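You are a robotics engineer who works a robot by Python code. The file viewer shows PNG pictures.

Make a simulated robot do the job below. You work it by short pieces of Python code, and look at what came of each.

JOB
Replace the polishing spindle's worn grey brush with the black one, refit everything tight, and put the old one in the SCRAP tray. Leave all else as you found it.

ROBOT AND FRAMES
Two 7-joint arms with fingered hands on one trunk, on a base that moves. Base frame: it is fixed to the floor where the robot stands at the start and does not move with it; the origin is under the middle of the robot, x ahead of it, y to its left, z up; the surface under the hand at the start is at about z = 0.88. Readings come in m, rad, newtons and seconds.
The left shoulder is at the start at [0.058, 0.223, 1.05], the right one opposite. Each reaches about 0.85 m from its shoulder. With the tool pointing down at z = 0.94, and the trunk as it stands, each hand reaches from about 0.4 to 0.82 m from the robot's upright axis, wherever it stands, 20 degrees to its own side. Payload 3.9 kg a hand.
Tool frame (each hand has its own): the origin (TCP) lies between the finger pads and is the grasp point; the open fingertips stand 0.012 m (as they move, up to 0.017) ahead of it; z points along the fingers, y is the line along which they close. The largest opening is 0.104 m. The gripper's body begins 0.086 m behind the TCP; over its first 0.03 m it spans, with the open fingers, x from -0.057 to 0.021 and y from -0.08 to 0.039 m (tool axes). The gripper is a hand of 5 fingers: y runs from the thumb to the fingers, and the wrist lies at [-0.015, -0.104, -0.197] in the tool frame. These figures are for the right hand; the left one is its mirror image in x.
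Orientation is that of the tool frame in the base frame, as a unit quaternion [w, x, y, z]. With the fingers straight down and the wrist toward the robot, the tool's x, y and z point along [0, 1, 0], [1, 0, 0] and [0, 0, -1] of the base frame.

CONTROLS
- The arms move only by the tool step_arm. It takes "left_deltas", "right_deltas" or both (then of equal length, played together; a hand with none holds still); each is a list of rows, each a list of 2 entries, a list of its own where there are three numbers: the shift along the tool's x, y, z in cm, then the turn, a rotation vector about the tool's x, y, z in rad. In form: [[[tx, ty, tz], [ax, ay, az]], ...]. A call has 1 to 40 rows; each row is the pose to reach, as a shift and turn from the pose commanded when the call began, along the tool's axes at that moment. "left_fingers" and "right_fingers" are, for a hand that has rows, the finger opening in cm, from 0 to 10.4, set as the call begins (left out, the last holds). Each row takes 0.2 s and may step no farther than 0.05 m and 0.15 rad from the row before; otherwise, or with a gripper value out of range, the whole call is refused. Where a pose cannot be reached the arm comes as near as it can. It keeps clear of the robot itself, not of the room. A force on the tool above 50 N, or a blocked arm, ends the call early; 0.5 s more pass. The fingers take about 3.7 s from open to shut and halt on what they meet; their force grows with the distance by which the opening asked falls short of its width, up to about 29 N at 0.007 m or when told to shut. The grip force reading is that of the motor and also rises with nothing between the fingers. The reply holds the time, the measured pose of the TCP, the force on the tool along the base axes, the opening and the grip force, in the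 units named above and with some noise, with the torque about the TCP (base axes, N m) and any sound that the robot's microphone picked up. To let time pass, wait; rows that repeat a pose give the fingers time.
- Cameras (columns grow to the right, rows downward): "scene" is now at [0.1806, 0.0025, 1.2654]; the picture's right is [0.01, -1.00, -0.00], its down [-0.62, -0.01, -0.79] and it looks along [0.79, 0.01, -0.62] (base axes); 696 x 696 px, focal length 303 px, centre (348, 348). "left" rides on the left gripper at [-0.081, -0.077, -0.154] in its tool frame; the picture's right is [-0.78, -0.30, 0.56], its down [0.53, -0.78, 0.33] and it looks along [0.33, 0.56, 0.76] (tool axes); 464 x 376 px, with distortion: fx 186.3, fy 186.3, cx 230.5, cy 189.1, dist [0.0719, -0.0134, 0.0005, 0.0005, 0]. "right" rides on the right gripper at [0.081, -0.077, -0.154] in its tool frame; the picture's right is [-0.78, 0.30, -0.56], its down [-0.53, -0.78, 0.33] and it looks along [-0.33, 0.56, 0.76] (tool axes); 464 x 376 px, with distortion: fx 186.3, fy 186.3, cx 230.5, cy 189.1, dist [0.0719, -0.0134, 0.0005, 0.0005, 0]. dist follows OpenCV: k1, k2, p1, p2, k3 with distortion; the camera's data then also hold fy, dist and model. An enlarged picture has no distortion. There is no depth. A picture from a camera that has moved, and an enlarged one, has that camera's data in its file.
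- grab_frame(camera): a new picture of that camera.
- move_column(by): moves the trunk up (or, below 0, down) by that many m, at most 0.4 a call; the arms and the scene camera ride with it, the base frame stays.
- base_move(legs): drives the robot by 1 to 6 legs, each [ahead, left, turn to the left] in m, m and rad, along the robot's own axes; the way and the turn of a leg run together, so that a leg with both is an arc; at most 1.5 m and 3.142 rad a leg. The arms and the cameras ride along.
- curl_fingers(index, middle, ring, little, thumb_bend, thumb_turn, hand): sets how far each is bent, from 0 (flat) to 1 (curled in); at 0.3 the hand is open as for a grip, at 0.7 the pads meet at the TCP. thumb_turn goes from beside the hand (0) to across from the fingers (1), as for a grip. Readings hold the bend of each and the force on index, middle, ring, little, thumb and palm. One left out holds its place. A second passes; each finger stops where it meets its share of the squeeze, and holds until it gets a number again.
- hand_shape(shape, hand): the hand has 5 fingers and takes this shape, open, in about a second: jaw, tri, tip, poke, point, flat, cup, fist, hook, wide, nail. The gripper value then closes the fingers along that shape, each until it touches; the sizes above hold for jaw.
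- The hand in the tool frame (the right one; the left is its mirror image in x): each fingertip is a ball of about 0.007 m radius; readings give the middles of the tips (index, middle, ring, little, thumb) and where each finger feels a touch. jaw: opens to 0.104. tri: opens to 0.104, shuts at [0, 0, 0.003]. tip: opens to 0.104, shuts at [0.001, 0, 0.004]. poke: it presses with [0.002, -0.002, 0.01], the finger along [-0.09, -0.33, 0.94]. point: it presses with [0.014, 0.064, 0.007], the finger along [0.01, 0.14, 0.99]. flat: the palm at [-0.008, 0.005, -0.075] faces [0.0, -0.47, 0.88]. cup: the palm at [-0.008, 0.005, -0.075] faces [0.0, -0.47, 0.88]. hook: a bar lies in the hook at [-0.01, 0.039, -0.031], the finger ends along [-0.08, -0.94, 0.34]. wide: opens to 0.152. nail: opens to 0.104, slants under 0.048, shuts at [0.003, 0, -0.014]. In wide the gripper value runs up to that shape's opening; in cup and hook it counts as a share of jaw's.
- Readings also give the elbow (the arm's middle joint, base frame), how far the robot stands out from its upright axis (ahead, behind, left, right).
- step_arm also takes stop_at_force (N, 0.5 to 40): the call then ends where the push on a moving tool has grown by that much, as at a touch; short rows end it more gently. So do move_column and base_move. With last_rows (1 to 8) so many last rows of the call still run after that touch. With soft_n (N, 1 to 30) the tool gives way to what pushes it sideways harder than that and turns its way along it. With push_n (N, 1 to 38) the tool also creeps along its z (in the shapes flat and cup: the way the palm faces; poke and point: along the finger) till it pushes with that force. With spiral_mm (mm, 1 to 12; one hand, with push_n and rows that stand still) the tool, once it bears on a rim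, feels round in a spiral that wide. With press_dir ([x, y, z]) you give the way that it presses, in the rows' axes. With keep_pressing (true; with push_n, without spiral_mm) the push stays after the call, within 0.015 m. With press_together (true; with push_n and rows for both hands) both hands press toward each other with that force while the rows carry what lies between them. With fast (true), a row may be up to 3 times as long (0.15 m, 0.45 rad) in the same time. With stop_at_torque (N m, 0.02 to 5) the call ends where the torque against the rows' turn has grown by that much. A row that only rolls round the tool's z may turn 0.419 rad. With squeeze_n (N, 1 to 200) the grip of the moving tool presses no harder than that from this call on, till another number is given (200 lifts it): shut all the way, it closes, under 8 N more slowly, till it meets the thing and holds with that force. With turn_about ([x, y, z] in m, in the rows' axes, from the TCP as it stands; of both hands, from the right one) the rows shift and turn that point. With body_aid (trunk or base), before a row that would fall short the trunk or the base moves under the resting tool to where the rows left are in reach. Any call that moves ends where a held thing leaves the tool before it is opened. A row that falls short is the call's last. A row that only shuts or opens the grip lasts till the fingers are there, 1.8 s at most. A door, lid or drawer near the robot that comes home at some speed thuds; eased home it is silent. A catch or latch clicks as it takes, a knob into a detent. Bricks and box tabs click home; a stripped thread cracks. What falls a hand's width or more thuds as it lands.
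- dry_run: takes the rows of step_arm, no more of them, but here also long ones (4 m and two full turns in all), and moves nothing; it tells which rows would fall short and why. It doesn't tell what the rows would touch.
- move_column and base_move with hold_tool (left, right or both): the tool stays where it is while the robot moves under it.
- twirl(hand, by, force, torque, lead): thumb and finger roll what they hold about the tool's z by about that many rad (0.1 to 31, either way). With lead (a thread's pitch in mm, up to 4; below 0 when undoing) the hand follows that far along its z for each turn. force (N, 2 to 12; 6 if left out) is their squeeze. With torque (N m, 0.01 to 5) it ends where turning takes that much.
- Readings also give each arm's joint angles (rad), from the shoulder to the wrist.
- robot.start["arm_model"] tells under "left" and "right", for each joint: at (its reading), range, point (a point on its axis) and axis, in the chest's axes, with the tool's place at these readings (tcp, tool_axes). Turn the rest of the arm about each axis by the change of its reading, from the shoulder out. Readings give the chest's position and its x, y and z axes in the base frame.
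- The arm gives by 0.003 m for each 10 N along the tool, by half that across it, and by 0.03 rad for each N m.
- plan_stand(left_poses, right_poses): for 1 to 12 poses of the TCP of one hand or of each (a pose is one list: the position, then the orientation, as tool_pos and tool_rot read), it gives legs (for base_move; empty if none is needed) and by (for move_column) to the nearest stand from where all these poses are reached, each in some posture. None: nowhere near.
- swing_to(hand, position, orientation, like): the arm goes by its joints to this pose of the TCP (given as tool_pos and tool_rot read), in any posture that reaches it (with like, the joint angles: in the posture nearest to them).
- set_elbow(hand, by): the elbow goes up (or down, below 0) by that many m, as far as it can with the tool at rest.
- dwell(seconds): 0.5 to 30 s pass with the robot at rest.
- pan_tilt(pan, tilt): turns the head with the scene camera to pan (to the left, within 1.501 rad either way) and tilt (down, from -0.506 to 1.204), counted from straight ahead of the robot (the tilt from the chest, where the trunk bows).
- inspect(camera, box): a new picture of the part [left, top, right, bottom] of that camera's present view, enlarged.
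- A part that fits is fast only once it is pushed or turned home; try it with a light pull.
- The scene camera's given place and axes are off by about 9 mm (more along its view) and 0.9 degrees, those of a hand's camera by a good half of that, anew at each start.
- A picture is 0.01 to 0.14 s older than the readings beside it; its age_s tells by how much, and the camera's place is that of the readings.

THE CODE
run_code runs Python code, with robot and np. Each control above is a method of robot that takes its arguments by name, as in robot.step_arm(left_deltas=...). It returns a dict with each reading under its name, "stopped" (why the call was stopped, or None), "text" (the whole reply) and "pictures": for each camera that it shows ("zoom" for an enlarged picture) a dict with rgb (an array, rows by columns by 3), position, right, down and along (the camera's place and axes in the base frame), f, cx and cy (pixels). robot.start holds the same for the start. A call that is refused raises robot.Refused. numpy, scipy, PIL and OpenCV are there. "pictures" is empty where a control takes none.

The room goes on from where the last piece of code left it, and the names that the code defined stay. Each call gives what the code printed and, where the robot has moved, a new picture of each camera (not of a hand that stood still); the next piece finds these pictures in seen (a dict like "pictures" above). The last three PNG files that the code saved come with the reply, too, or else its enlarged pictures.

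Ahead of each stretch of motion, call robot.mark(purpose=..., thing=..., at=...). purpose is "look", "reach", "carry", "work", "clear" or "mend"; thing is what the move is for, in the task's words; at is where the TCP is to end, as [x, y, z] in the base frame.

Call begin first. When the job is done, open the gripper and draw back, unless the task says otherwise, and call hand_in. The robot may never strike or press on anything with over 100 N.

Request:
begin()

```text
The code runs in /workdir/runs/start0.
t: 0.0
left_tool_pos: [0.4542, 0.3178, 1.0456]
left_tool_rot: [0.0, 0.707, 0.707, -0.002]
left_contact_force: [0.0, 0.1, 0.2]
left_moment: [-0.02, 0.02, 0.01]
left_opening: 0.1037
left_grasp_force: 0.0
left_shape: jaw
left_bend: [0.3, 0.3, 0.3, 0.3, 0.3, 0.97]
left_finger forces: [0.1, 0.0, 0.1, 0.1, 0.1, 0.0]
left_fingertips: [[-0.0056, 0.0585, 0.0027], [0.0108, 0.0589, 0.0038], [0.0278, 0.0595, 0.0006], [0.0428, 0.0572, -0.0194], [0.0001, -0.0595, 0.0022]]
left_joint angles: [1.431, 0.988, -0.417, 2.033, 1.244, -2.011, 0.686]
left_elbow: [0.2456, 0.4909, 1.0119]
right_tool_pos: [0.4908, -0.1116, 1.0569]
right_tool_rot: [0.0, 0.707, 0.707, -0.001]
right_contact_force: [0.4, -0.1, 0.2]
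right_moment: [0.03, 0.0, -0.01]
right_opening: 0.1036
right_grasp_force: 0.1
right_shape: jaw
right_bend: [0.3, 0.3, 0.3, 0.3, 0.3, 0.97]
right_finger forces: [0.0, 0.0, 0.0, 0.1, 0.0, 0.0]
right_fingertips: [[0.0056, 0.0581, 0.003], [-0.0112, 0.0593, 0.0046], [-0.0277, 0.0592, 0.0001], [-0.043, 0.0569, -0.0194], [0.0, -0.0592, 0.002]]
right_joint angles: [1.845, 0.552, -0.998, 1.913, -1.939, 1.951, -1.986]
right_elbow: [0.344, -0.3808, 1.0908]
trunk travel left (down, up): [-0.174, 0.217]
robot x, y, heading: [0.0004, 0.0017, -0.002]
stands out: [0.567, 0.424, 0.574, 0.454]
chest position: [0.0196, 0.0014, 1.0567]
chest axes: [[0.9856, -0.0001, -0.1692], [0.0, 1.0, -0.0009], [0.1692, 0.0009, 0.9856]]
head pan, tilt: [0.014, 0.494]
at 0 s; pictures: scene, right, left
```

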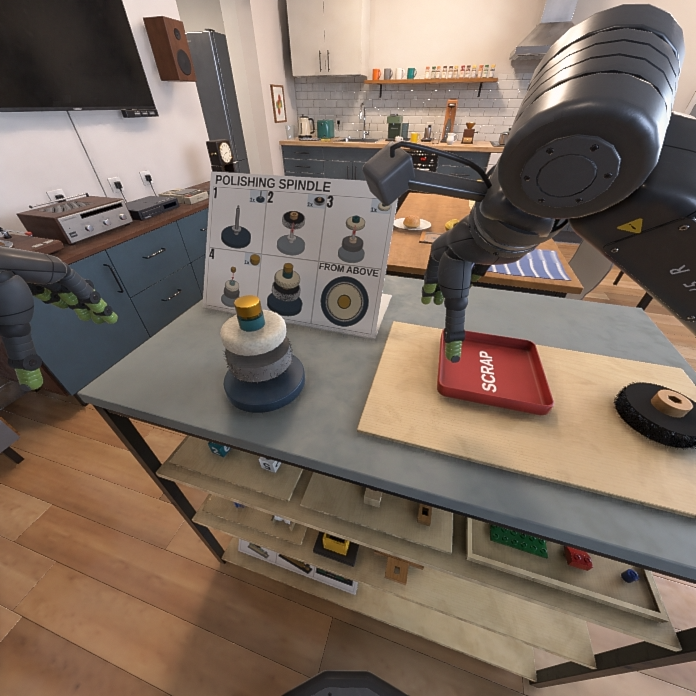

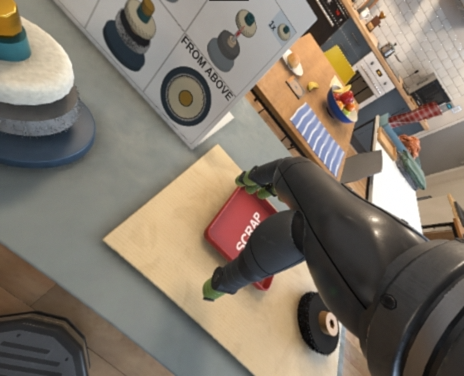

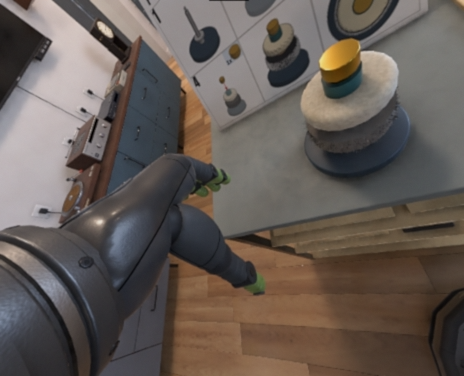

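```python
r=robot.inspect(camera="scene", box=[195,160,400,345])
r=robot.inspect(camera="scene", box=[205,285,335,415])
r=robot.inspect(camera="scene", box=[586,360,696,470])
print(robot.start.keys()); print(robot.start['arm_model'])
print({k:(v if k!='rgb' else v.shape) for k,v in r['pictures']['zoom'].items()})
```

```text
dict_keys(['stopped', 'text', 't', 'left_tool_pos', 'left_tool_rot', 'left_contact_force', 'left_moment', 'left_opening', 'left_grasp_force', 'left_shape', 'left_bend', 'left_finger forces', 'left_fingertips', 'left_joint angles', 'left_elbow', 'right_tool_pos', 'right_tool_rot', 'right_contact_force', 'right_moment', 'right_opening', 'right_grasp_force', 'right_shape', 'right_bend', 'right_finger forces', 'right_fingertips', 'right_joint angles', 'right_elbow', 'trunk travel left (down, up)', 'robot x, y, heading', 'stands out', 'chest position', 'chest axes', 'head pan, tilt', 'pictures', 'arm_model'])
{'left': {'at': [1.43082, 0.98768, -0.41748, 2.03383, 1.24512, -2.01114, 0.68557], 'range': [[-1.15192, 2.96706], [-0.40143, 2.56563], [-2.56563, 2.56563], [0.03491, 2.51327], [-2.86234, 2.86234], [-2.00713, 2.00713], [-3.00197, 3.00197]], 'point': [[0.0379, 0.1526, 0.0005], [0.0379, 0.2221, 0.0006], [0.0915, 0.3042, -0.0068], [0.2257, 0.4912, -0.0069], [0.256, 0.4486, 0.0771], [0.2907, 0.3308, 0.2419], [0.3308, 0.3308, 0.2043]], 'axis': [[0.0002, -1.0, -0.0009], [0.1377, -0.0008, 0.9905], [-0.5452, -0.8349, 0.0751], [0.7001, -0.5028, -0.5071], [-0.1691, 0.5732, -0.8018], [-0.4333, -0.7739, -0.4619], [-0.7287, -0.0007, 0.6849]], 'slides': [False, False, False, False, False, False, False], 'tcp': [0.4271, 0.3159, 0.0653], 'tool_axes': [[-0.0003, 1.0, 0.0007], [0.9855, 0.0002, 0.1698], [0.1698, 0.0007, -0.9855]]}, 'right': {'at': [1.84411, 0.551, -0.99798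, 1.91218, -1.93889, 1.95093, -1.98566], 'range': [[-1.15192, 2.96706], [-0.40143, 2.56563], [-2.56563, 2.56563], [0.03491, 2.51327], [-2.86234, 2.86234], [-2.00713, 2.00713], [-3.00197, 3.00197]], 'point': [[0.0379, -0.1545, 0.0002], [0.038, -0.224, 0.0002], [0.1185, -0.2755, 0.0229], [0.3121, -0.3812, 0.0887], [0.328, -0.3041, 0.1484], [0.3251, -0.1294, 0.2569], [0.3652, -0.1294, 0.2192]], 'axis': [[0.0002, -1.0, -0.0009], [0.2717, 0.0009, -0.9624], [0.82, -0.5237, 0.231], [-0.5014, -0.4625, 0.7312], [-0.0143, 0.8494, 0.5275], [-0.6268, 0.4034, -0.6667], [0.7288, 0.0007, -0.6847]], 'slides': [False, False, False, False, False, False, False], 'tcp': [0.4615, -0.1143, 0.0802], 'tool_axes': [[-0.0002, 1.0, 0.0008], [0.9855, 0.0001, 0.17], [0.17, 0.0009, -0.9855]]}}
{'position': array([0.1806, 0.0025, 1.2654]), 'right': array([ 0.0129, -0.9999, -0.0013]), 'down': array([-0.6159, -0.0069, -0.7878]), 'along': array([ 0.7877,  0.011 , -0.6159]), 'f': 1915.7, 'cx': -1505.9, 'cy': -75.9, 'age_s': 0.032, 'rgb': (696, 696, 3)}
at 0 s; pictures: 002_zoom.png, 003_zoom.png, 004_zoom.png
```

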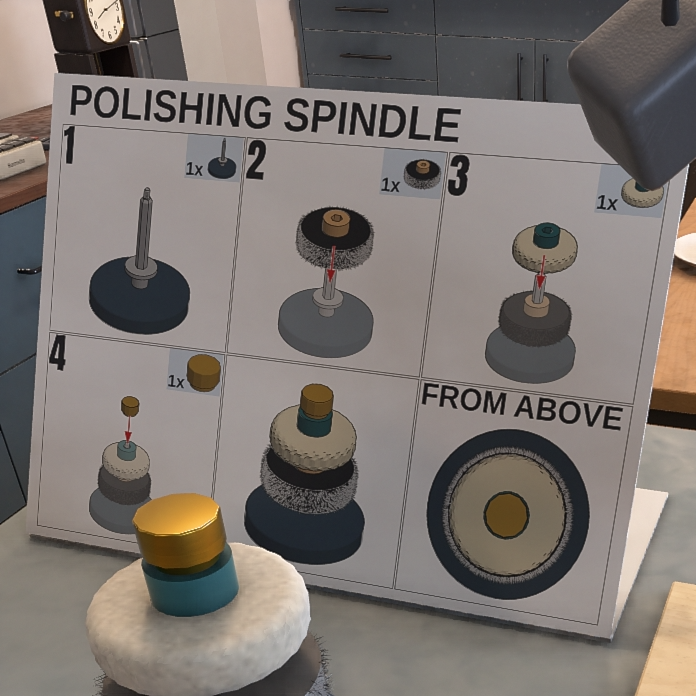

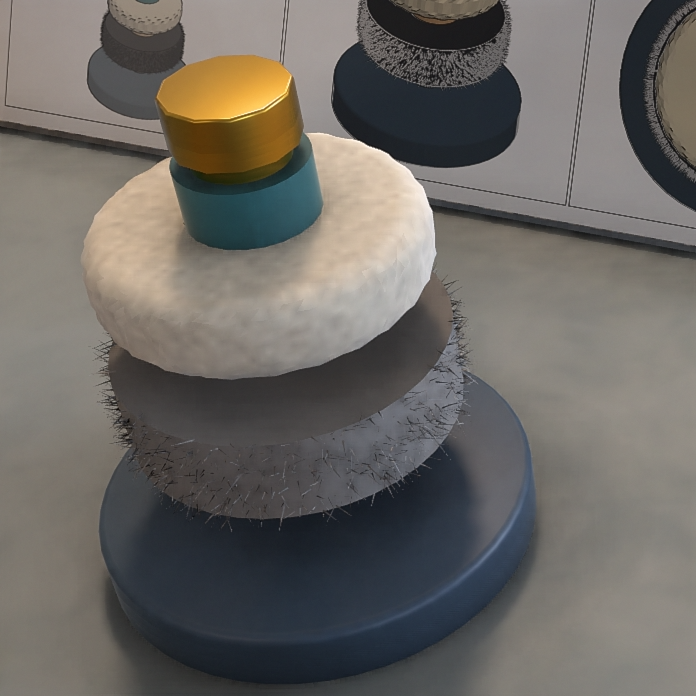

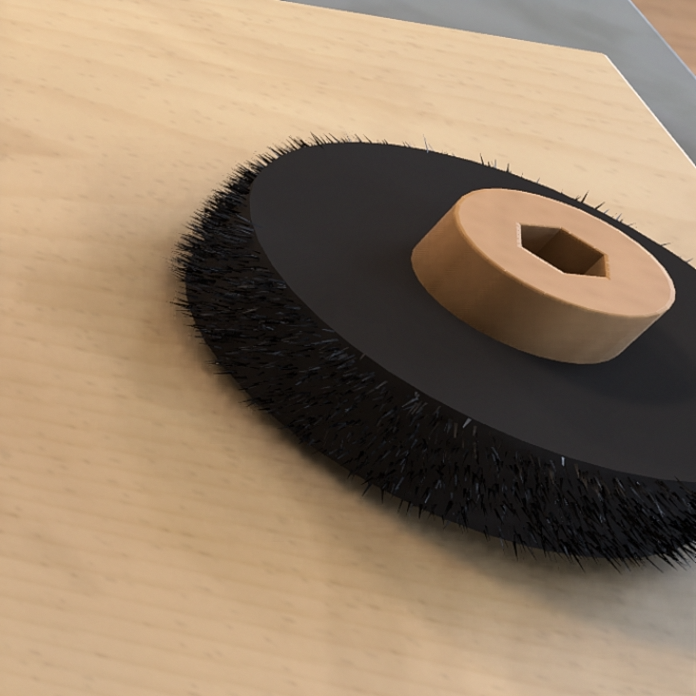

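```python
r=robot.inspect(camera="scene", box=[205,185,275,255])
r=robot.inspect(camera="scene", box=[265,185,385,265])
r=robot.inspect(camera="scene", box=[200,245,320,325])
```

```text
at 0 s; pictures: 005_zoom.png, 006_zoom.png, 007_zoom.png
```

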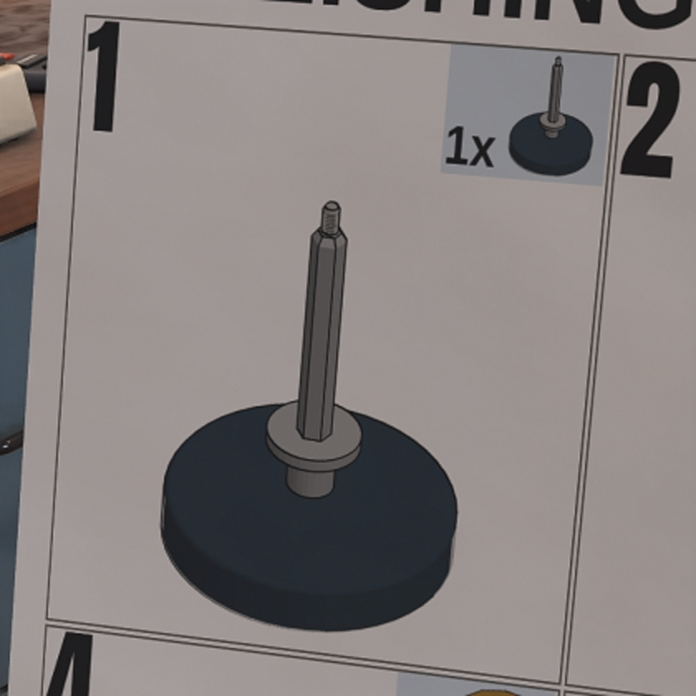

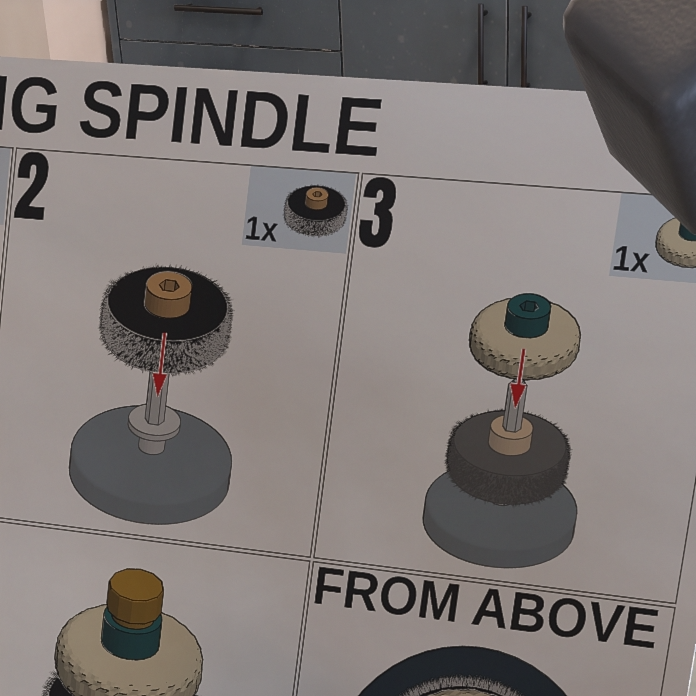

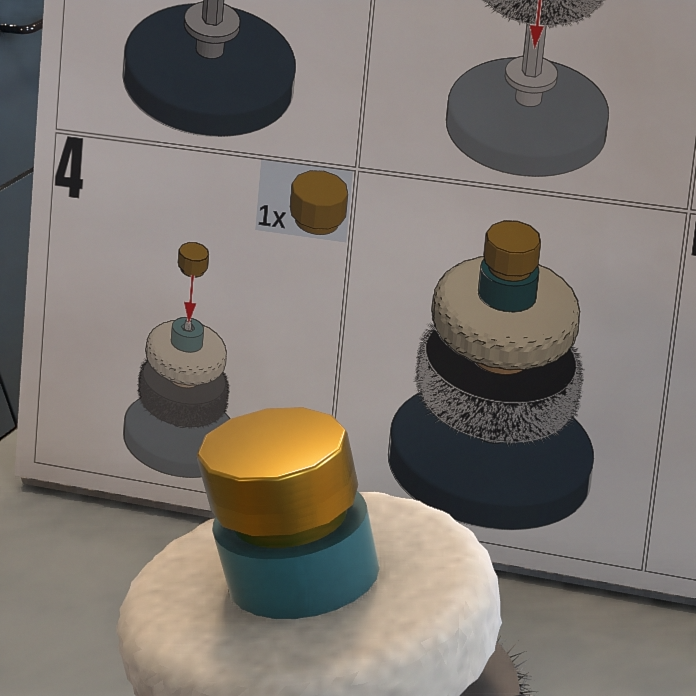

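```python
zl=robot.inspect(camera="left", box=[280,25,430,185])['pictures']['zoom']
zr=robot.inspect(camera="right", box=[0,0,170,180])['pictures']['zoom']
zr2=robot.inspect(camera="right", box=[270,270,370,370])['pictures']['zoom']
for z in (zl,zr,zr2): print({k:(v if k!='rgb' else v.shape) for k,v in z.items()})
for k,z in robot.start['pictures'].items(): print(k,{k:(v if k!='rgb' else v.shape) for k,v in z.items()})
```

```text
{'position': array([0.3781, 0.2364, 1.1997]), 'right': array([-0.2966, -0.7765, -0.5559]), 'down': array([-0.7776,  0.5343, -0.3316]), 'along': array([ 0.5545,  0.3339, -0.7622]), 'f': 463.4, 'cx': -60.7, 'cy': 390.0, 'age_s': 0.016, 'rgb': (380, 464, 3)}
{'position': array([ 0.4153, -0.0307,  1.2109]), 'right': array([ 0.2955, -0.7762,  0.5569]), 'down': array([-0.7781, -0.5338, -0.3311]), 'along': array([ 0.5543, -0.3355, -0.7617]), 'f': 416.0, 'cx': 488.8, 'cy': 399.3, 'age_s': 0.035, 'rgb': (380, 464, 3)}
{'position': array([ 0.4153, -0.0307,  1.2109]), 'right': array([ 0.2955, -0.7762,  0.5569]), 'down': array([-0.7781, -0.5338, -0.3311]), 'along': array([ 0.5543, -0.3355, -0.7617]), 'f': 753.3, 'cx': -113.8, 'cy': -313.3, 'age_s': 0.035, 'rgb': (380, 464, 3)}
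scene {'position': array([0.1806, 0.0025, 1.2654]), 'right': array([ 0.0129, -0.9999, -0.0013]), 'down': array([-0.6159, -0.0069, -0.7878]), 'along': array([ 0.7877,  0.011 , -0.6159]), 'f': 302.8, 'cx': 348.0, 'cy': 348.0, 'age_s': 0.032, 'rgb': (696, 696, 3)}
right {'position': array([ 0.4153, -0.0307,  1.2109]), 'right': array([ 0.2955, -0.7762,  0.5569]), 'down': array([-0.7781, -0.5338, -0.3311]), 'along': array([ 0.5543, -0.3355, -0.7617]), 'f': 186.3, 'cx': 230.5, 'cy': 189.1, 'fy': 186.3, 'dist': array([ 0.0719, -0.0134,  0.0005,  0.0005,  0.    ]), 'model': 'radial', 'age_s': 0.035, 'rgb': (376, 464, 3)}
left {'position': array([0.3781, 0.2364, 1.1997]), 'right': array([-0.2966, -0.7765, -0.5559]), 'down': array([-0.7776,  0.5343, -0.3316]), 'along': array([ 0.5545,  0.3339, -0.7622]), 'f': 186.3, 'cx': 230.5, 'cy': 189.1, 'fy': 186.3, 'dist': array([ 0.0719, -0.0134,  0.0005,  0.0005,  0.    ]), 'model': 'radial', 'age_s': 0.016, 'rgb': (376, 464, 3)}
at 0 s; pictures: 008_zoom.png, 009_zoom.png, 010_zoom.png
```

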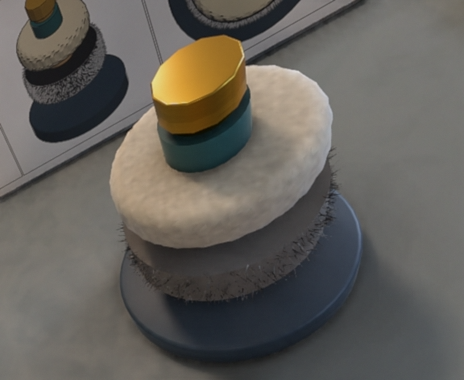

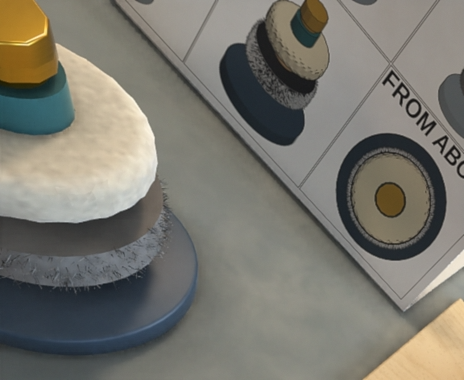

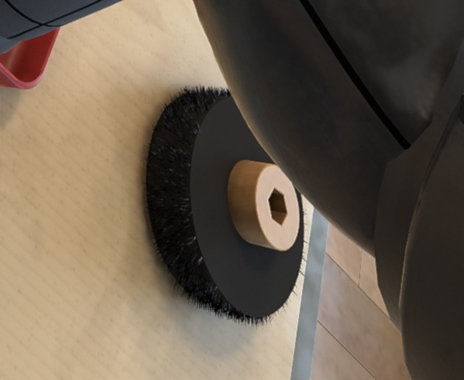

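```python
import cv2
from PIL import Image
from scipy.spatial.transform import Rotation as Rot
from scipy.optimize import least_squares
np.set_printoptions(precision=4, suppress=True, linewidth=150)
def ray(p,u,v):
    if 'dist' in p:
        K=np.array([[p['f'],0,p['cx']],[0,p.get('fy',p['f']),p['cy']],[0,0,1]])
        x,y=cv2.undistortPoints(np.array([[[u,v]]],float),K,np.array(p['dist'],float))[0,0]
    else:
        x=(u-p['cx'])/p['f']; y=(v-p['cy'])/p['f']
    d=x*np.array(p['right'])+y*np.array(p['down'])+np.array(p['along'])
    return np.array(p['position']),d/np.linalg.norm(d)
def proj(p,P):
    P=np.atleast_2d(P)-np.array(p['position'])
    X=np.stack([P@p['right'],P@p['down'],P@p['along']],1)
    x=X[:,0]/X[:,2]; y=X[:,1]/X[:,2]
    if 'dist' in p:
        k1,k2,p1,p2,k3=p['dist']; r2=x*x+y*y; c=1+k1*r2+k2*r2**2+k3*r2**3
        x,y=x*c+2*p1*x*y+p2*(r2+2*x*x), y*c+p1*(r2+2*y*y)+2*p2*x*y
    return np.stack([x*p['f']+p['cx'],y*p.get('fy',p['f'])+p['cy']],1)
def onz(p,u,v,z):
    o,d=ray(p,u,v); return o+d*(z-o[2])/d[2]
def tri(obs):
    A=np.zeros((3,3));b=np.zeros(3);rs=[]
    for p,u,v in obs:
        o,d=ray(p,u,v);M=np.eye(3)-np.outer(d,d);A+=M;b+=M@o;rs.append((o,M))
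    X=np.linalg.solve(A,b)
    return X,[round(float(np.linalg.norm(M@(X-o))),4) for o,M in rs]
S0=robot.start['pictures']
zs=robot.inspect(camera="scene", box=[205,285,335,415])['pictures']['zoom']
zb=robot.inspect(camera="scene", box=[586,360,696,470])['pictures']['zoom']
print('nut top',tri([(zs,225,88),(zl,198,69)]))
print('black hub',tri([(zb,563,250),(zr2,278,207)]))
print('board corner near-left',tri([(S0['scene'],358.5,428),(S0['right'],103,239)]))
print('board corner far-left',tri([(S0['scene'],394,322),(S0['right'],219,144)]))
print('table corner',tri([(S0['scene'],78,392),(S0['left'],217,234)]))
zt=robot.inspect(camera="scene", box=[340,300,580,480])['pictures']['zoom']
```

```text
nut top (array([0.5483, 0.1501, 1.0523]), [0.0056, 0.0056])
black hub (array([ 0.4813, -0.459 ,  0.9407]), [0.0006, 0.0006])
board corner near-left (array([ 0.4557, -0.0145,  0.9018]), [0.0058, 0.0058])
board corner far-left (array([ 0.7027, -0.0892,  0.926 ]), [0.0047, 0.0047])
table corner (array([0.5054, 0.4175, 0.9262]), [0.007, 0.007])
at 0 s; pictures: 011_zoom.png, 012_zoom.png, 013_zoom.png
```

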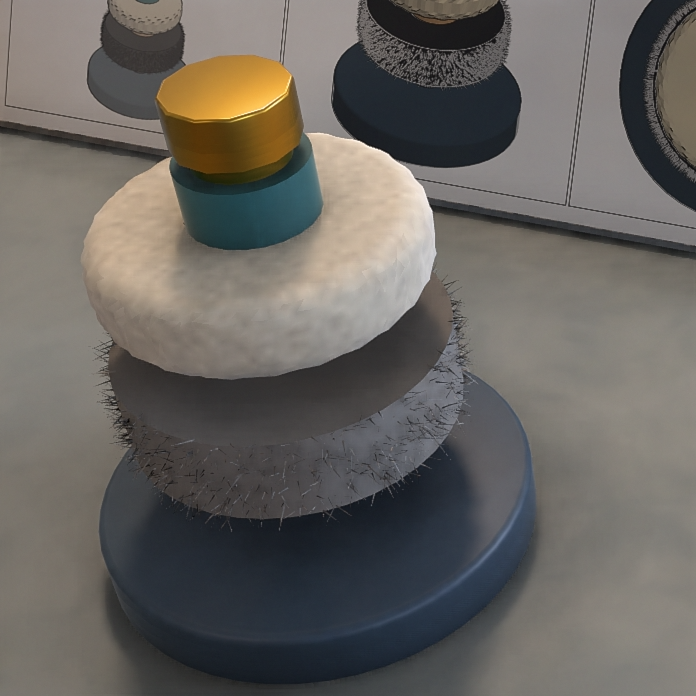

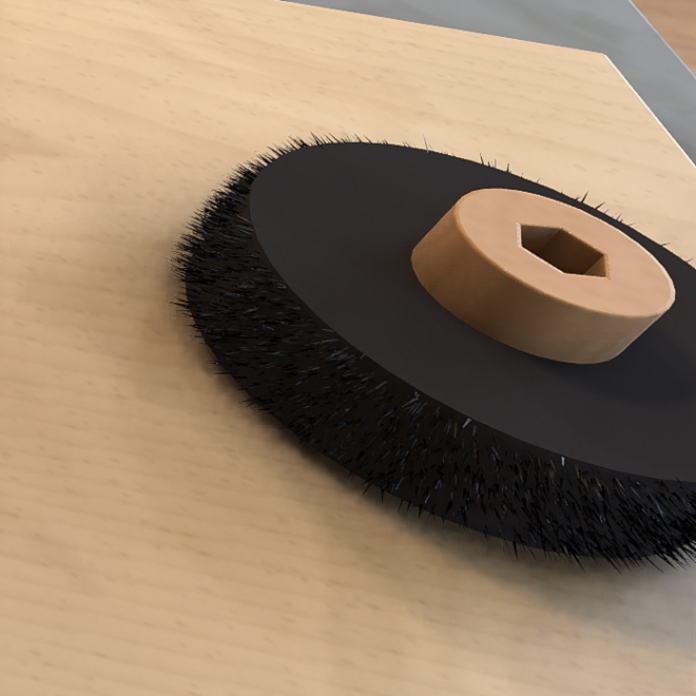

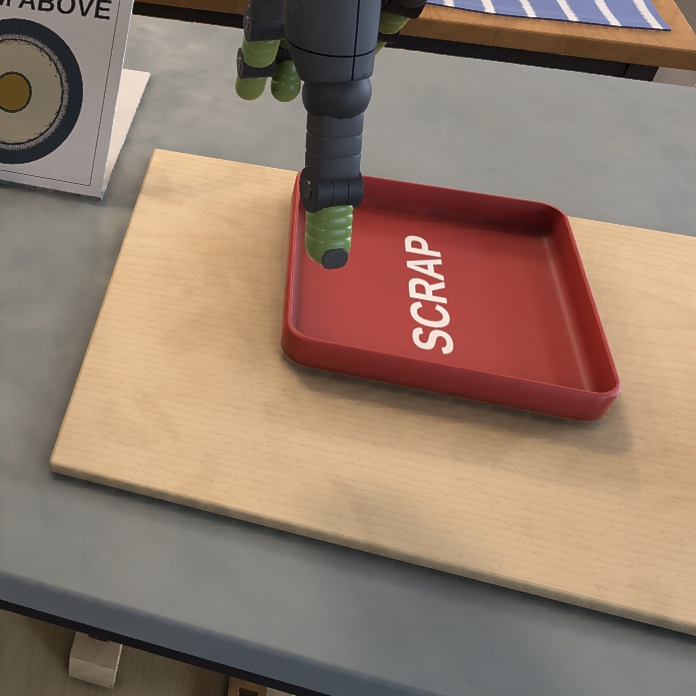

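```python
import time,os
def tiles(cam,box=None,n=(4,4)):
    W,H=(696,696) if cam=='scene' else (464,376)
    if box is None: box=[0,0,W,H]
    out=[]
    xs=np.linspace(box[0],box[2],n[0]+1); ys=np.linspace(box[1],box[3],n[1]+1)
    for i in range(n[0]):
        for j in range(n[1]):
            out.append(robot.inspect(camera=cam,box=[int(xs[i]),int(ys[j]),int(xs[i+1]),int(ys[j+1])])['pictures']['zoom'])
    return out
t0=time.time()
T0={'scene':tiles('scene',[0,0,696,560],(5,4))}
print(time.time()-t0)
T0['left']=tiles('left',[130,0,464,260],(4,4))
T0['right']=tiles('right',[0,0,464,376],(5,5))
print(time.time()-t0)
def plane_img(tl,O,U,V,w,h):
    # O + u*U + v*V
    uu,vv=np.meshgrid(np.arange(w),np.arange(h))
    P=O+uu.reshape(-1,1)*U+vv.reshape(-1,1)*V
    out=np.zeros((h,w,3),np.uint8); best=np.zeros((h,w))
    for p in tl:
        q=proj(p,P)-0.5; H,W=p['rgb'].shape[:2]
        front=((P-p['position'])@p['along'])>0
        m=(np.minimum(np.minimum(q[:,0],W-1-q[:,0]),np.minimum(q[:,1],H-1-q[:,1]))*front).reshape(h,w)
        sel=m>best
        if not sel.any(): continue
        im=cv2.remap(p['rgb'],q[:,0].reshape(h,w).astype(np.float32),q[:,1].reshape(h,w).astype(np.float32),cv2.INTER_LINEAR)
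        out[sel]=im[sel]; best[sel]=m[sel]
    return out
def top(tl,z,x1,y1,res,w,h):
    return plane_img(tl,np.array([x1,y1,z]),np.array([0,-res,0]),np.array([-res,0,0]),w,h)
ims=[top(T0[c],0.885,0.9,0.55,0.001,1200,650) for c in ('scene','left','right')]
for c,im in zip('slr',ims): Image.fromarray(im).save(f'top_{c}.png')
```

```text
17.957464694976807
39.19486594200134
at 0 s; pictures: top_s.png, top_l.png, top_r.png
```

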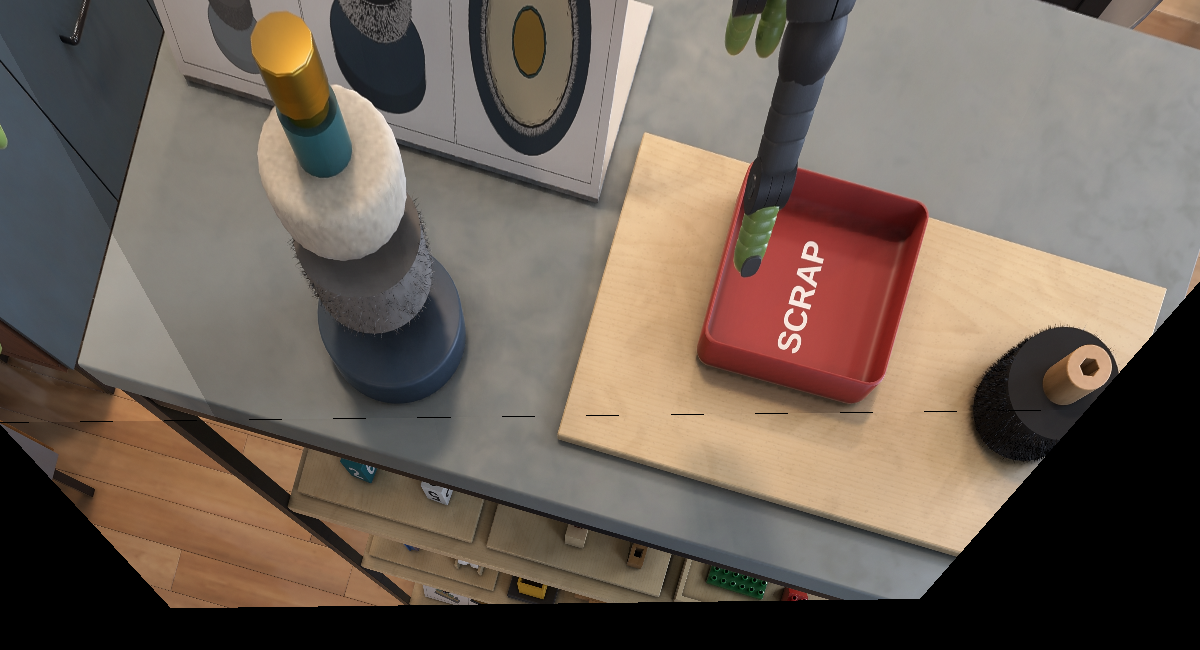

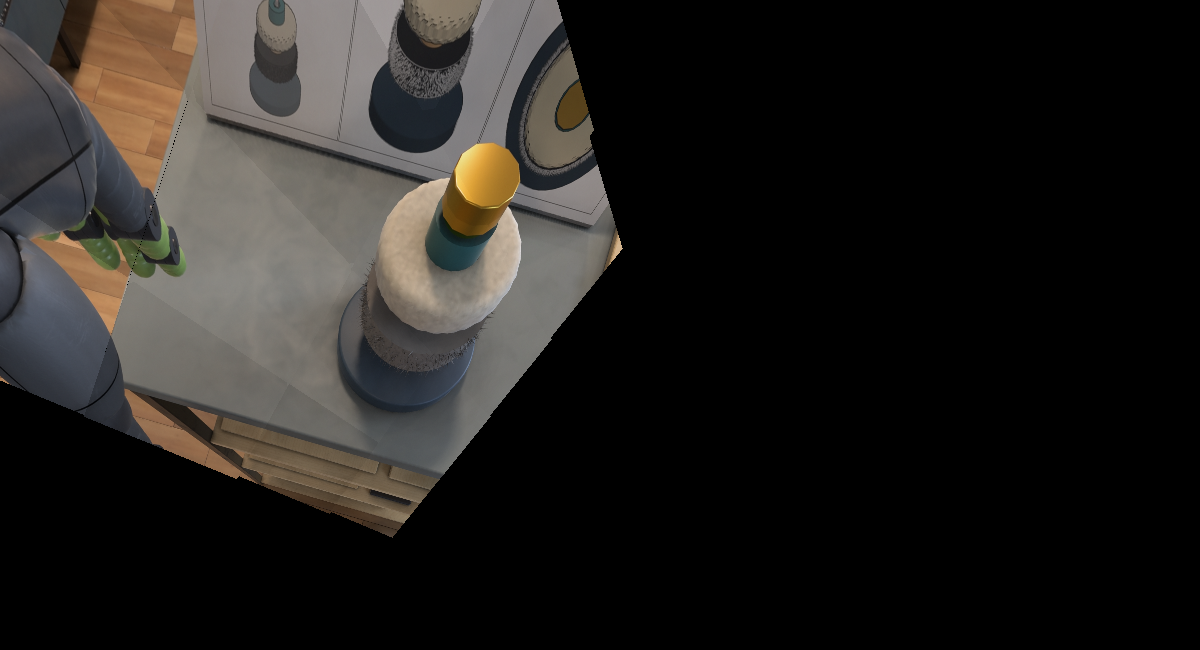

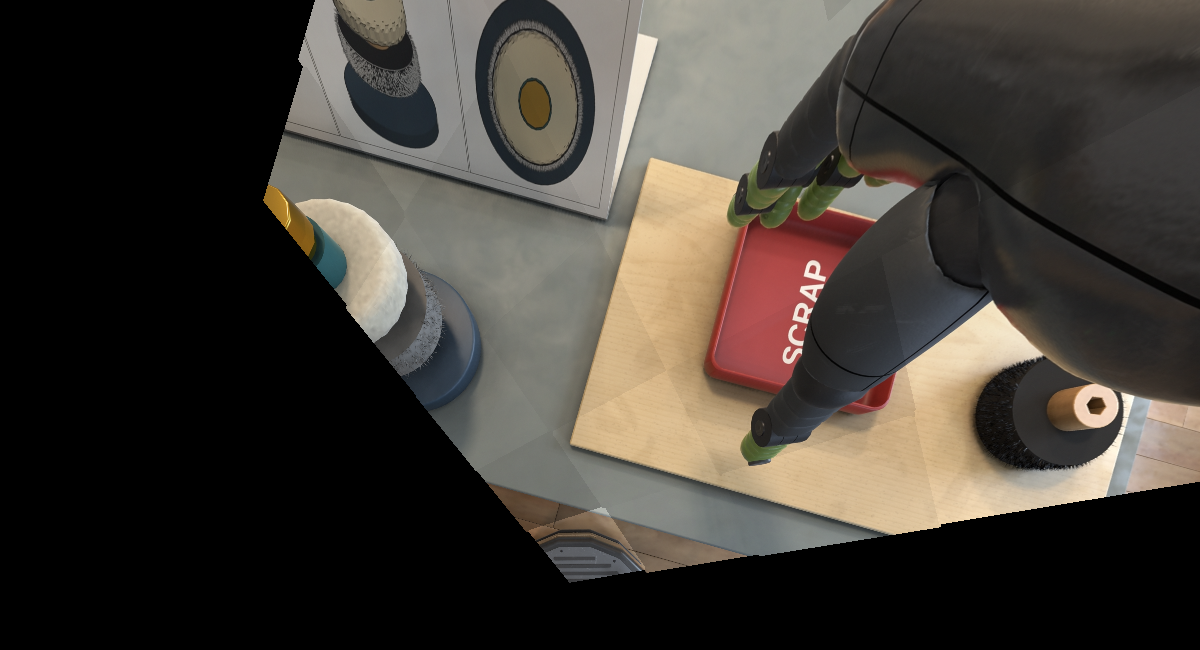

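```python
CAL={c:np.zeros(6) for c in ('scene','left','right')}   # dpos (cam axes), drot (cam axes)
def Rc(p): 
    M=np.stack([p['right'],p['down'],p['along']],1); u,s,vt=np.linalg.svd(M); return u@vt
def cor(p,c,cal=None):
    k=(cal or CAL)[c]; R=Rc(p); R2=R@Rot.from_rotvec(k[3:]).as_matrix()
    q=dict(p); q['position']=np.array(p['position'])+R@k[:3]; q['right'],q['down'],q['along']=R2.T; return q
VIEWS={'s0':('scene',T0['scene']),'l0':('left',T0['left']),'r0':('right',T0['right'])}
def vt(v): c,tl=VIEWS[v]; return [cor(p,c) for p in tl]
def normc(v,P):  # normalized image coords of world pts under the present calibration
    c,tl=VIEWS[v]; p=cor(tl[0],c); X=(np.atleast_2d(P)-p['position'])@Rc(p); return X[:,:2]/X[:,2:]
def tp(u,v): return np.array([0.9-v*0.001,0.55-u*0.001,0.885])
man=[{'s0':(186,76),'l0':(209,115)},{'s0':(598,199),'l0':(591,223),'r0':(608,218)},{'s0':(558,436),'r0':(570,445)},{'s0':(645,133),'r0':(650,158)},{'s0':(654,7),'r0':(658,38)},{'s0':(282,43),'l0':(486,175)},{'s0':(1089,366),'r0':(1096,405)}]
TRM=[{v:normc(v,tp(*uv))[0] for v,uv in m.items()} for m in man]
def pose(v,cal): 
    c,tl=VIEWS[v]; p=cor(tl[0],c,cal); return p['position'],Rc(p)
def tri_tr(t,PO):
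    A=np.zeros((3,3));b=np.zeros(3)
    for v,xy in t.items():
        o,R=PO[v]; d=R@np.r_[xy,1]; d/=np.linalg.norm(d); M=np.eye(3)-np.outer(d,d); A+=M;b+=M@o
    return np.linalg.solve(A,b)
PO={v:pose(v,CAL) for v in VIEWS}
for t in TRM: print(tri_tr(t,PO))
# card plane warps
a=tp(197,95); b=tp(599,212); U=(b-a)/np.linalg.norm(b-a); n=np.array([-U[1],U[0],0]); 
print(U,n)
V=-(np.cos(0.3)*np.array([0,0,1])+np.sin(0.3)*n)
res=0.0007
ims=[plane_img(vt(v),a-0.03*U-0.36*V,U*res,V*res,720,560) for v in VIEWS]
Image.fromarray(np.hstack(ims)).save('card.png')
ims=[plane_img(vt(v),np.array([3.5,1.5,2.0]),np.array([0,-0.005,0]),np.array([0,0,-0.005]),1100,600) for v in ('s0','r0')]
Image.fromarray(np.vstack(ims)).save('far.png')
```

```text
[0.749  0.3275 0.9215]
[ 0.6876 -0.0511  0.8831]
[ 0.4542 -0.014   0.8971]
[ 0.6942 -0.0864  0.9325]
[ 0.7752 -0.0897  0.9482]
[0.5503 0.1507 1.0511]
[ 0.4815 -0.4583  0.9411]
[-0.2794 -0.9602  0.    ] [ 0.9602 -0.2794  0.    ]
at 0 s; pictures: far.png
```

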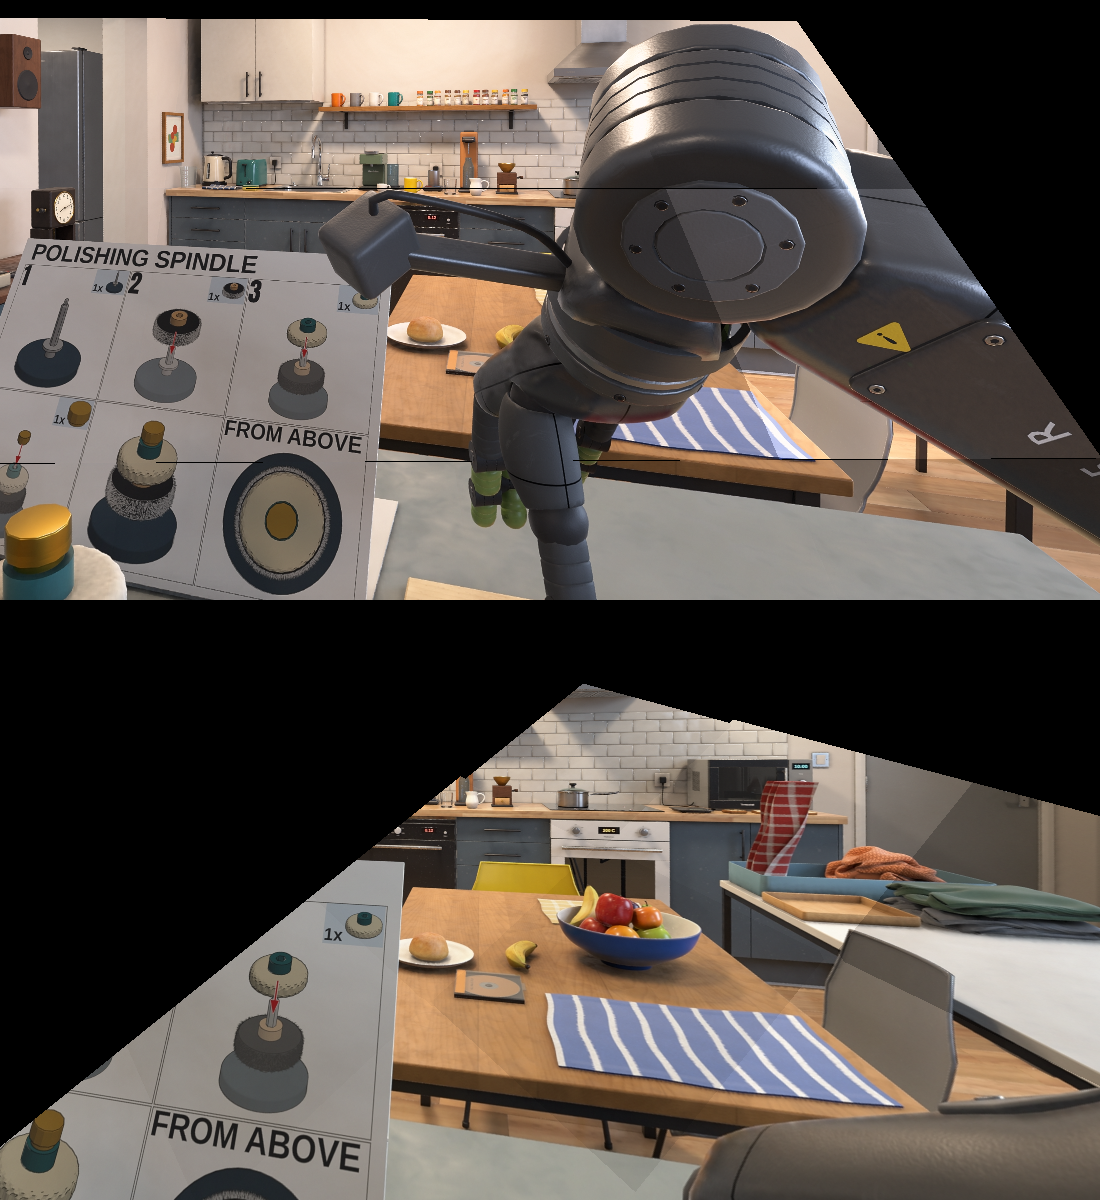

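```python
T0['left']=T0['left']+tiles('left',[0,0,130,240],(2,3))+tiles('left',[230,260,464,376],(2,1))
VIEWS['l0']=('left',T0['left'])
PL={'card':(a-0.03*U-0.36*V,U*res,V*res,720,560),
    'far':(np.array([3.5,1.5,2.0]),np.array([0,-0.005,0]),np.array([0,0,-0.005]),1100,600),
    'table':(np.array([0.9,0.55,0.885]),np.array([0,-0.0008,0]),np.array([-0.0008,0,0]),1500,800),
    'dtable':(np.array([2.6,0.3,0.75]),np.array([0,-0.002,0]),np.array([-0.002,0,0]),900,800),
    'lwall':(np.array([0.3,1.5,1.5]),np.array([0.96,-0.28,0])*0.002,np.array([0,0,-0.002]),1100,750),
    'floor':(np.array([1.6,1.5,0.0]),np.array([0,-0.002,0]),np.array([-0.002,0,0]),1100,800)}
sift=cv2.SIFT_create(contrastThreshold=0.02)
FE={}
def feats(v,pl):
    if (v,pl) not in FE:
        O,Uu,Vv,w,h=PL[pl]; im=plane_img(vt(v),O,Uu,Vv,w,h); g=cv2.cvtColor(im,cv2.COLOR_RGB2GRAY)
        m=cv2.erode((im.sum(2)>0).astype(np.uint8),np.ones((7,7)))
        k,d=sift.detectAndCompute(g,m)
        if len(k)<3: FE[v,pl]=None
        else:
            pts=np.array([x.pt for x in k]); FE[v,pl]=(pts,d,normc(v,O+pts[:,:1]*Uu+pts[:,1:]*Vv))
    return FE[v,pl]
def resid(t,PO):
    X=tri_tr(t,PO); r=[]
    for v,xy in t.items():
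        o,R=PO[v]; Y=(X-o)@R; r+=list(Y[:2]/Y[2]-xy)
    return np.array(r)
def match(v1,v2,pl,maxd=120,gate=0.03,nmax=60):
    f1,f2=feats(v1,pl),feats(v2,pl)
    if f1 is None or f2 is None: return []
    PO={v:pose(v,CAL) for v in (v1,v2)}
    out=[];used=set()
    for m,n2 in sorted(cv2.BFMatcher().knnMatch(f1[1],f2[1],k=2),key=lambda x:x[0].distance/(x[1].distance+1e-9)):
        if m.distance<0.7*n2.distance and np.linalg.norm(f1[0][m.queryIdx]-f2[0][m.trainIdx])<maxd:
            key=tuple(np.round(f1[0][m.queryIdx]/4))
            if key in used: continue
            t={v1:f1[2][m.queryIdx],v2:f2[2][m.trainIdx]}
            if np.abs(resid(t,PO)).max()<gate: out.append(t); used.add(key)
    return out[:nmax]
TR=[]
for v1,v2 in (('s0','l0'),('s0','r0'),('l0','r0')):
    for pl in PL:
        m=match(v1,v2,pl); print(v1,v2,pl,len(m)); TR+=m
```

```text
s0 l0 card 43
s0 l0 far 7
s0 l0 table 12
s0 l0 dtable 7
s0 l0 lwall 55
s0 l0 floor 2
s0 r0 card 60
s0 r0 far 60
s0 r0 table 50
s0 r0 dtable 46
s0 r0 lwall 0
s0 r0 floor 0
l0 r0 card 42
l0 r0 far 0
l0 r0 table 26
l0 r0 dtable 0
l0 r0 lwall 0
l0 r0 floor 0
at 0 s; pictures: 080_zoom.png, 081_zoom.png, 082_zoom.png
```

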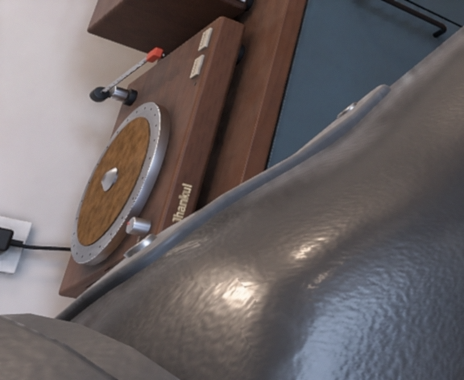

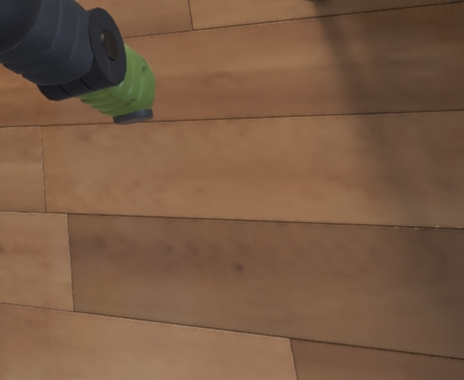

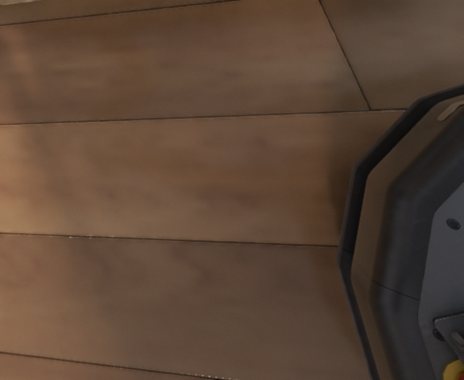

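```python
CN=['scene','left','right']
SIG=np.r_[[0.005,0.005,0.008],[0.009]*3,[0.003,0.003,0.004],[0.005]*3,[0.003,0.003,0.004],[0.005]*3]
def group(TR):
    G={}
    for t in TR:
        vs=list(t)
        for i in range(len(vs)):
            for j in range(i+1,len(vs)):
                G.setdefault((vs[i],vs[j]),[]).append(np.r_[t[vs[i]],1,t[vs[j]],1])
    return {k:np.array(v) for k,v in G.items()}
def epi(G,PO):
    r=[]
    for (v1,v2),M in G.items():
        o1,R1=PO[v1];o2,R2=PO[v2]; d1=M[:,:3]@R1.T; d2=M[:,3:]@R2.T
        d1/=np.linalg.norm(d1,axis=1)[:,None]; d2/=np.linalg.norm(d2,axis=1)[:,None]
        b=o2-o1; n1=np.cross(b,d1); n2=np.cross(b,d2)
        r.append((n1*d2).sum(1)/np.sqrt((n1**2).sum(1)+(n2**2).sum(1)))
    return np.concatenate(r)
def BA(TR,extra=None,s=0.0007):
    G=group(TR)
    x=np.concatenate([CAL[c] for c in CN])
    def f(x,w):
        cal={c:x[6*i:6*i+6] for i,c in enumerate(CN)}; PO={v:pose(v,cal) for v in VIEWS}
        return np.r_[epi(G,PO)*w/s,x/SIG,extra(cal,PO) if extra else []]
    n=sum(len(m) for m in G.values())
    for sc in (30,10,4,2,1.5,1.5):
        e=f(x,1)[:n]; w=1/np.sqrt(1+(e/sc)**2)
        sol=least_squares(f,x,args=(w,),x_scale=SIG); x=sol.x
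    e=f(x,1)[:n]; print('med',np.median(abs(e))*s,'inl',(abs(e)<3).mean())
    sd=np.sqrt(np.diag(np.linalg.inv(sol.jac.T@sol.jac)))
    for i,c in enumerate(CN): print(c,x[6*i:6*i+6],sd[6*i:6*i+6])
    return {c:x[6*i:6*i+6] for i,c in enumerate(CN)}
cal=BA(TR+TRM)
PO={v:pose(v,cal) for v in VIEWS}
for t in TRM: print(tri_tr(t,PO),resid(t,PO))
```

```text
med 0.00020961072764649836 inl 0.8615751789976134
scene [ 0.008   0.0028  0.0072 -0.0185  0.0017 -0.0041] [0.0025 0.0024 0.0035 0.0033 0.0032 0.0032]
left [-0.0012  0.0006 -0.0039  0.0036 -0.0018 -0.0051] [0.0026 0.0023 0.0028 0.0033 0.0033 0.0032]
right [-0.0019 -0.0019  0.0007 -0.0029  0.      0.0053] [0.0025 0.0021 0.0028 0.0033 0.0033 0.0032]
[0.8055 0.3467 0.8741] [-0.      0.0001 -0.     -0.0001]
[ 0.6937 -0.0571  0.8723] [ 0.0007  0.0001  0.0019  0.002   0.0001 -0.0027]
[ 0.4568 -0.0172  0.879 ] [-0. -0.  0.  0.]
[ 0.7473 -0.1005  0.8793] [-0.0009  0.0001  0.0011  0.0008]
[ 0.8788 -0.1108  0.872 ] [-0.0004  0.      0.0005  0.0004]
[0.5627 0.1441 1.036 ] [-0.0001  0.0002 -0.0001 -0.0005]
[ 0.4825 -0.4714  0.9288] [ 0. -0. -0. -0.]
at 0 s; pictures: none, as the robot has not moved
```

```python
CAL.update(cal)
def Rq(q): return Rot.from_quat([q[1],q[2],q[3],q[0]]).as_matrix()
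def Qr(R): x=Rot.from_matrix(R).as_quat(); return [x[3],x[0],x[1],x[2]]
def tipsW(r,h): return np.array(r[h+'_tool_pos'])+np.array(r[h+'_fingertips'])@Rq(r[h+'_tool_rot']).T
def circ(c,r,n=90):
    t=np.linspace(0,2*np.pi,n); return np.array(c)+np.stack([r*np.cos(t),r*np.sin(t),0*t],1)
def draw(im,p,P,col=(0,255,0),s=1):
    q=(proj(p,P)*s-0.5); cv2.polylines(im,[np.round(q*16).astype(np.int32)],False,col,1,cv2.LINE_AA,4)
def ball(p,c,r):
    d=c-p['position']; d/=np.linalg.norm(d); u=np.cross(d,[0.1,0.2,1]); u/=np.linalg.norm(u); v=np.cross(d,u); t=np.linspace(0,2*np.pi,40)[:,None]
    return c+r*(np.cos(t)*u+np.sin(t)*v)
def zoomat(cam,P,rad,base=None):
    p=base or robot.grab_frame(camera=cam)['pictures'][cam]
    pc=cor(p,cam); q=proj(pc,ball(pc,np.array(P,float),rad)); H,W=p['rgb'].shape[:2]
    lo=q.min(0);hi=q.max(0)
    box=[int(max(0,lo[0])),int(max(0,lo[1])),int(min(W,hi[0]+1)),int(min(H,hi[1]+1))]
    return robot.inspect(camera=cam,box=box)['pictures']['zoom']
ims=[]
for cam,h,k in (('scene','left',4),('scene','left',0),('scene','right',4),('scene','right',0),('left','left',4),('left','left',0),('right','right',4),('right','right',0)):
    tw=tipsW(robot.start,h); z=cor(zoomat(cam,tw[k],0.03,S0[cam]),cam); im=z['rgb'].copy()
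    for c in tw: draw(im,z,ball(z,c,0.007),(255,0,0))
    ims.append(cv2.resize(im,(400,400)))
Image.fromarray(np.vstack([np.hstack(ims[:4]),np.hstack(ims[4:])])).save('tips.png')
print(robot.start['left_tool_pos'],robot.start['left_tool_rot'])
```

```text
[0.4542, 0.3178, 1.0456] [0.0, 0.707, 0.707, -0.002]
at 0 s; pictures: tips.png
```

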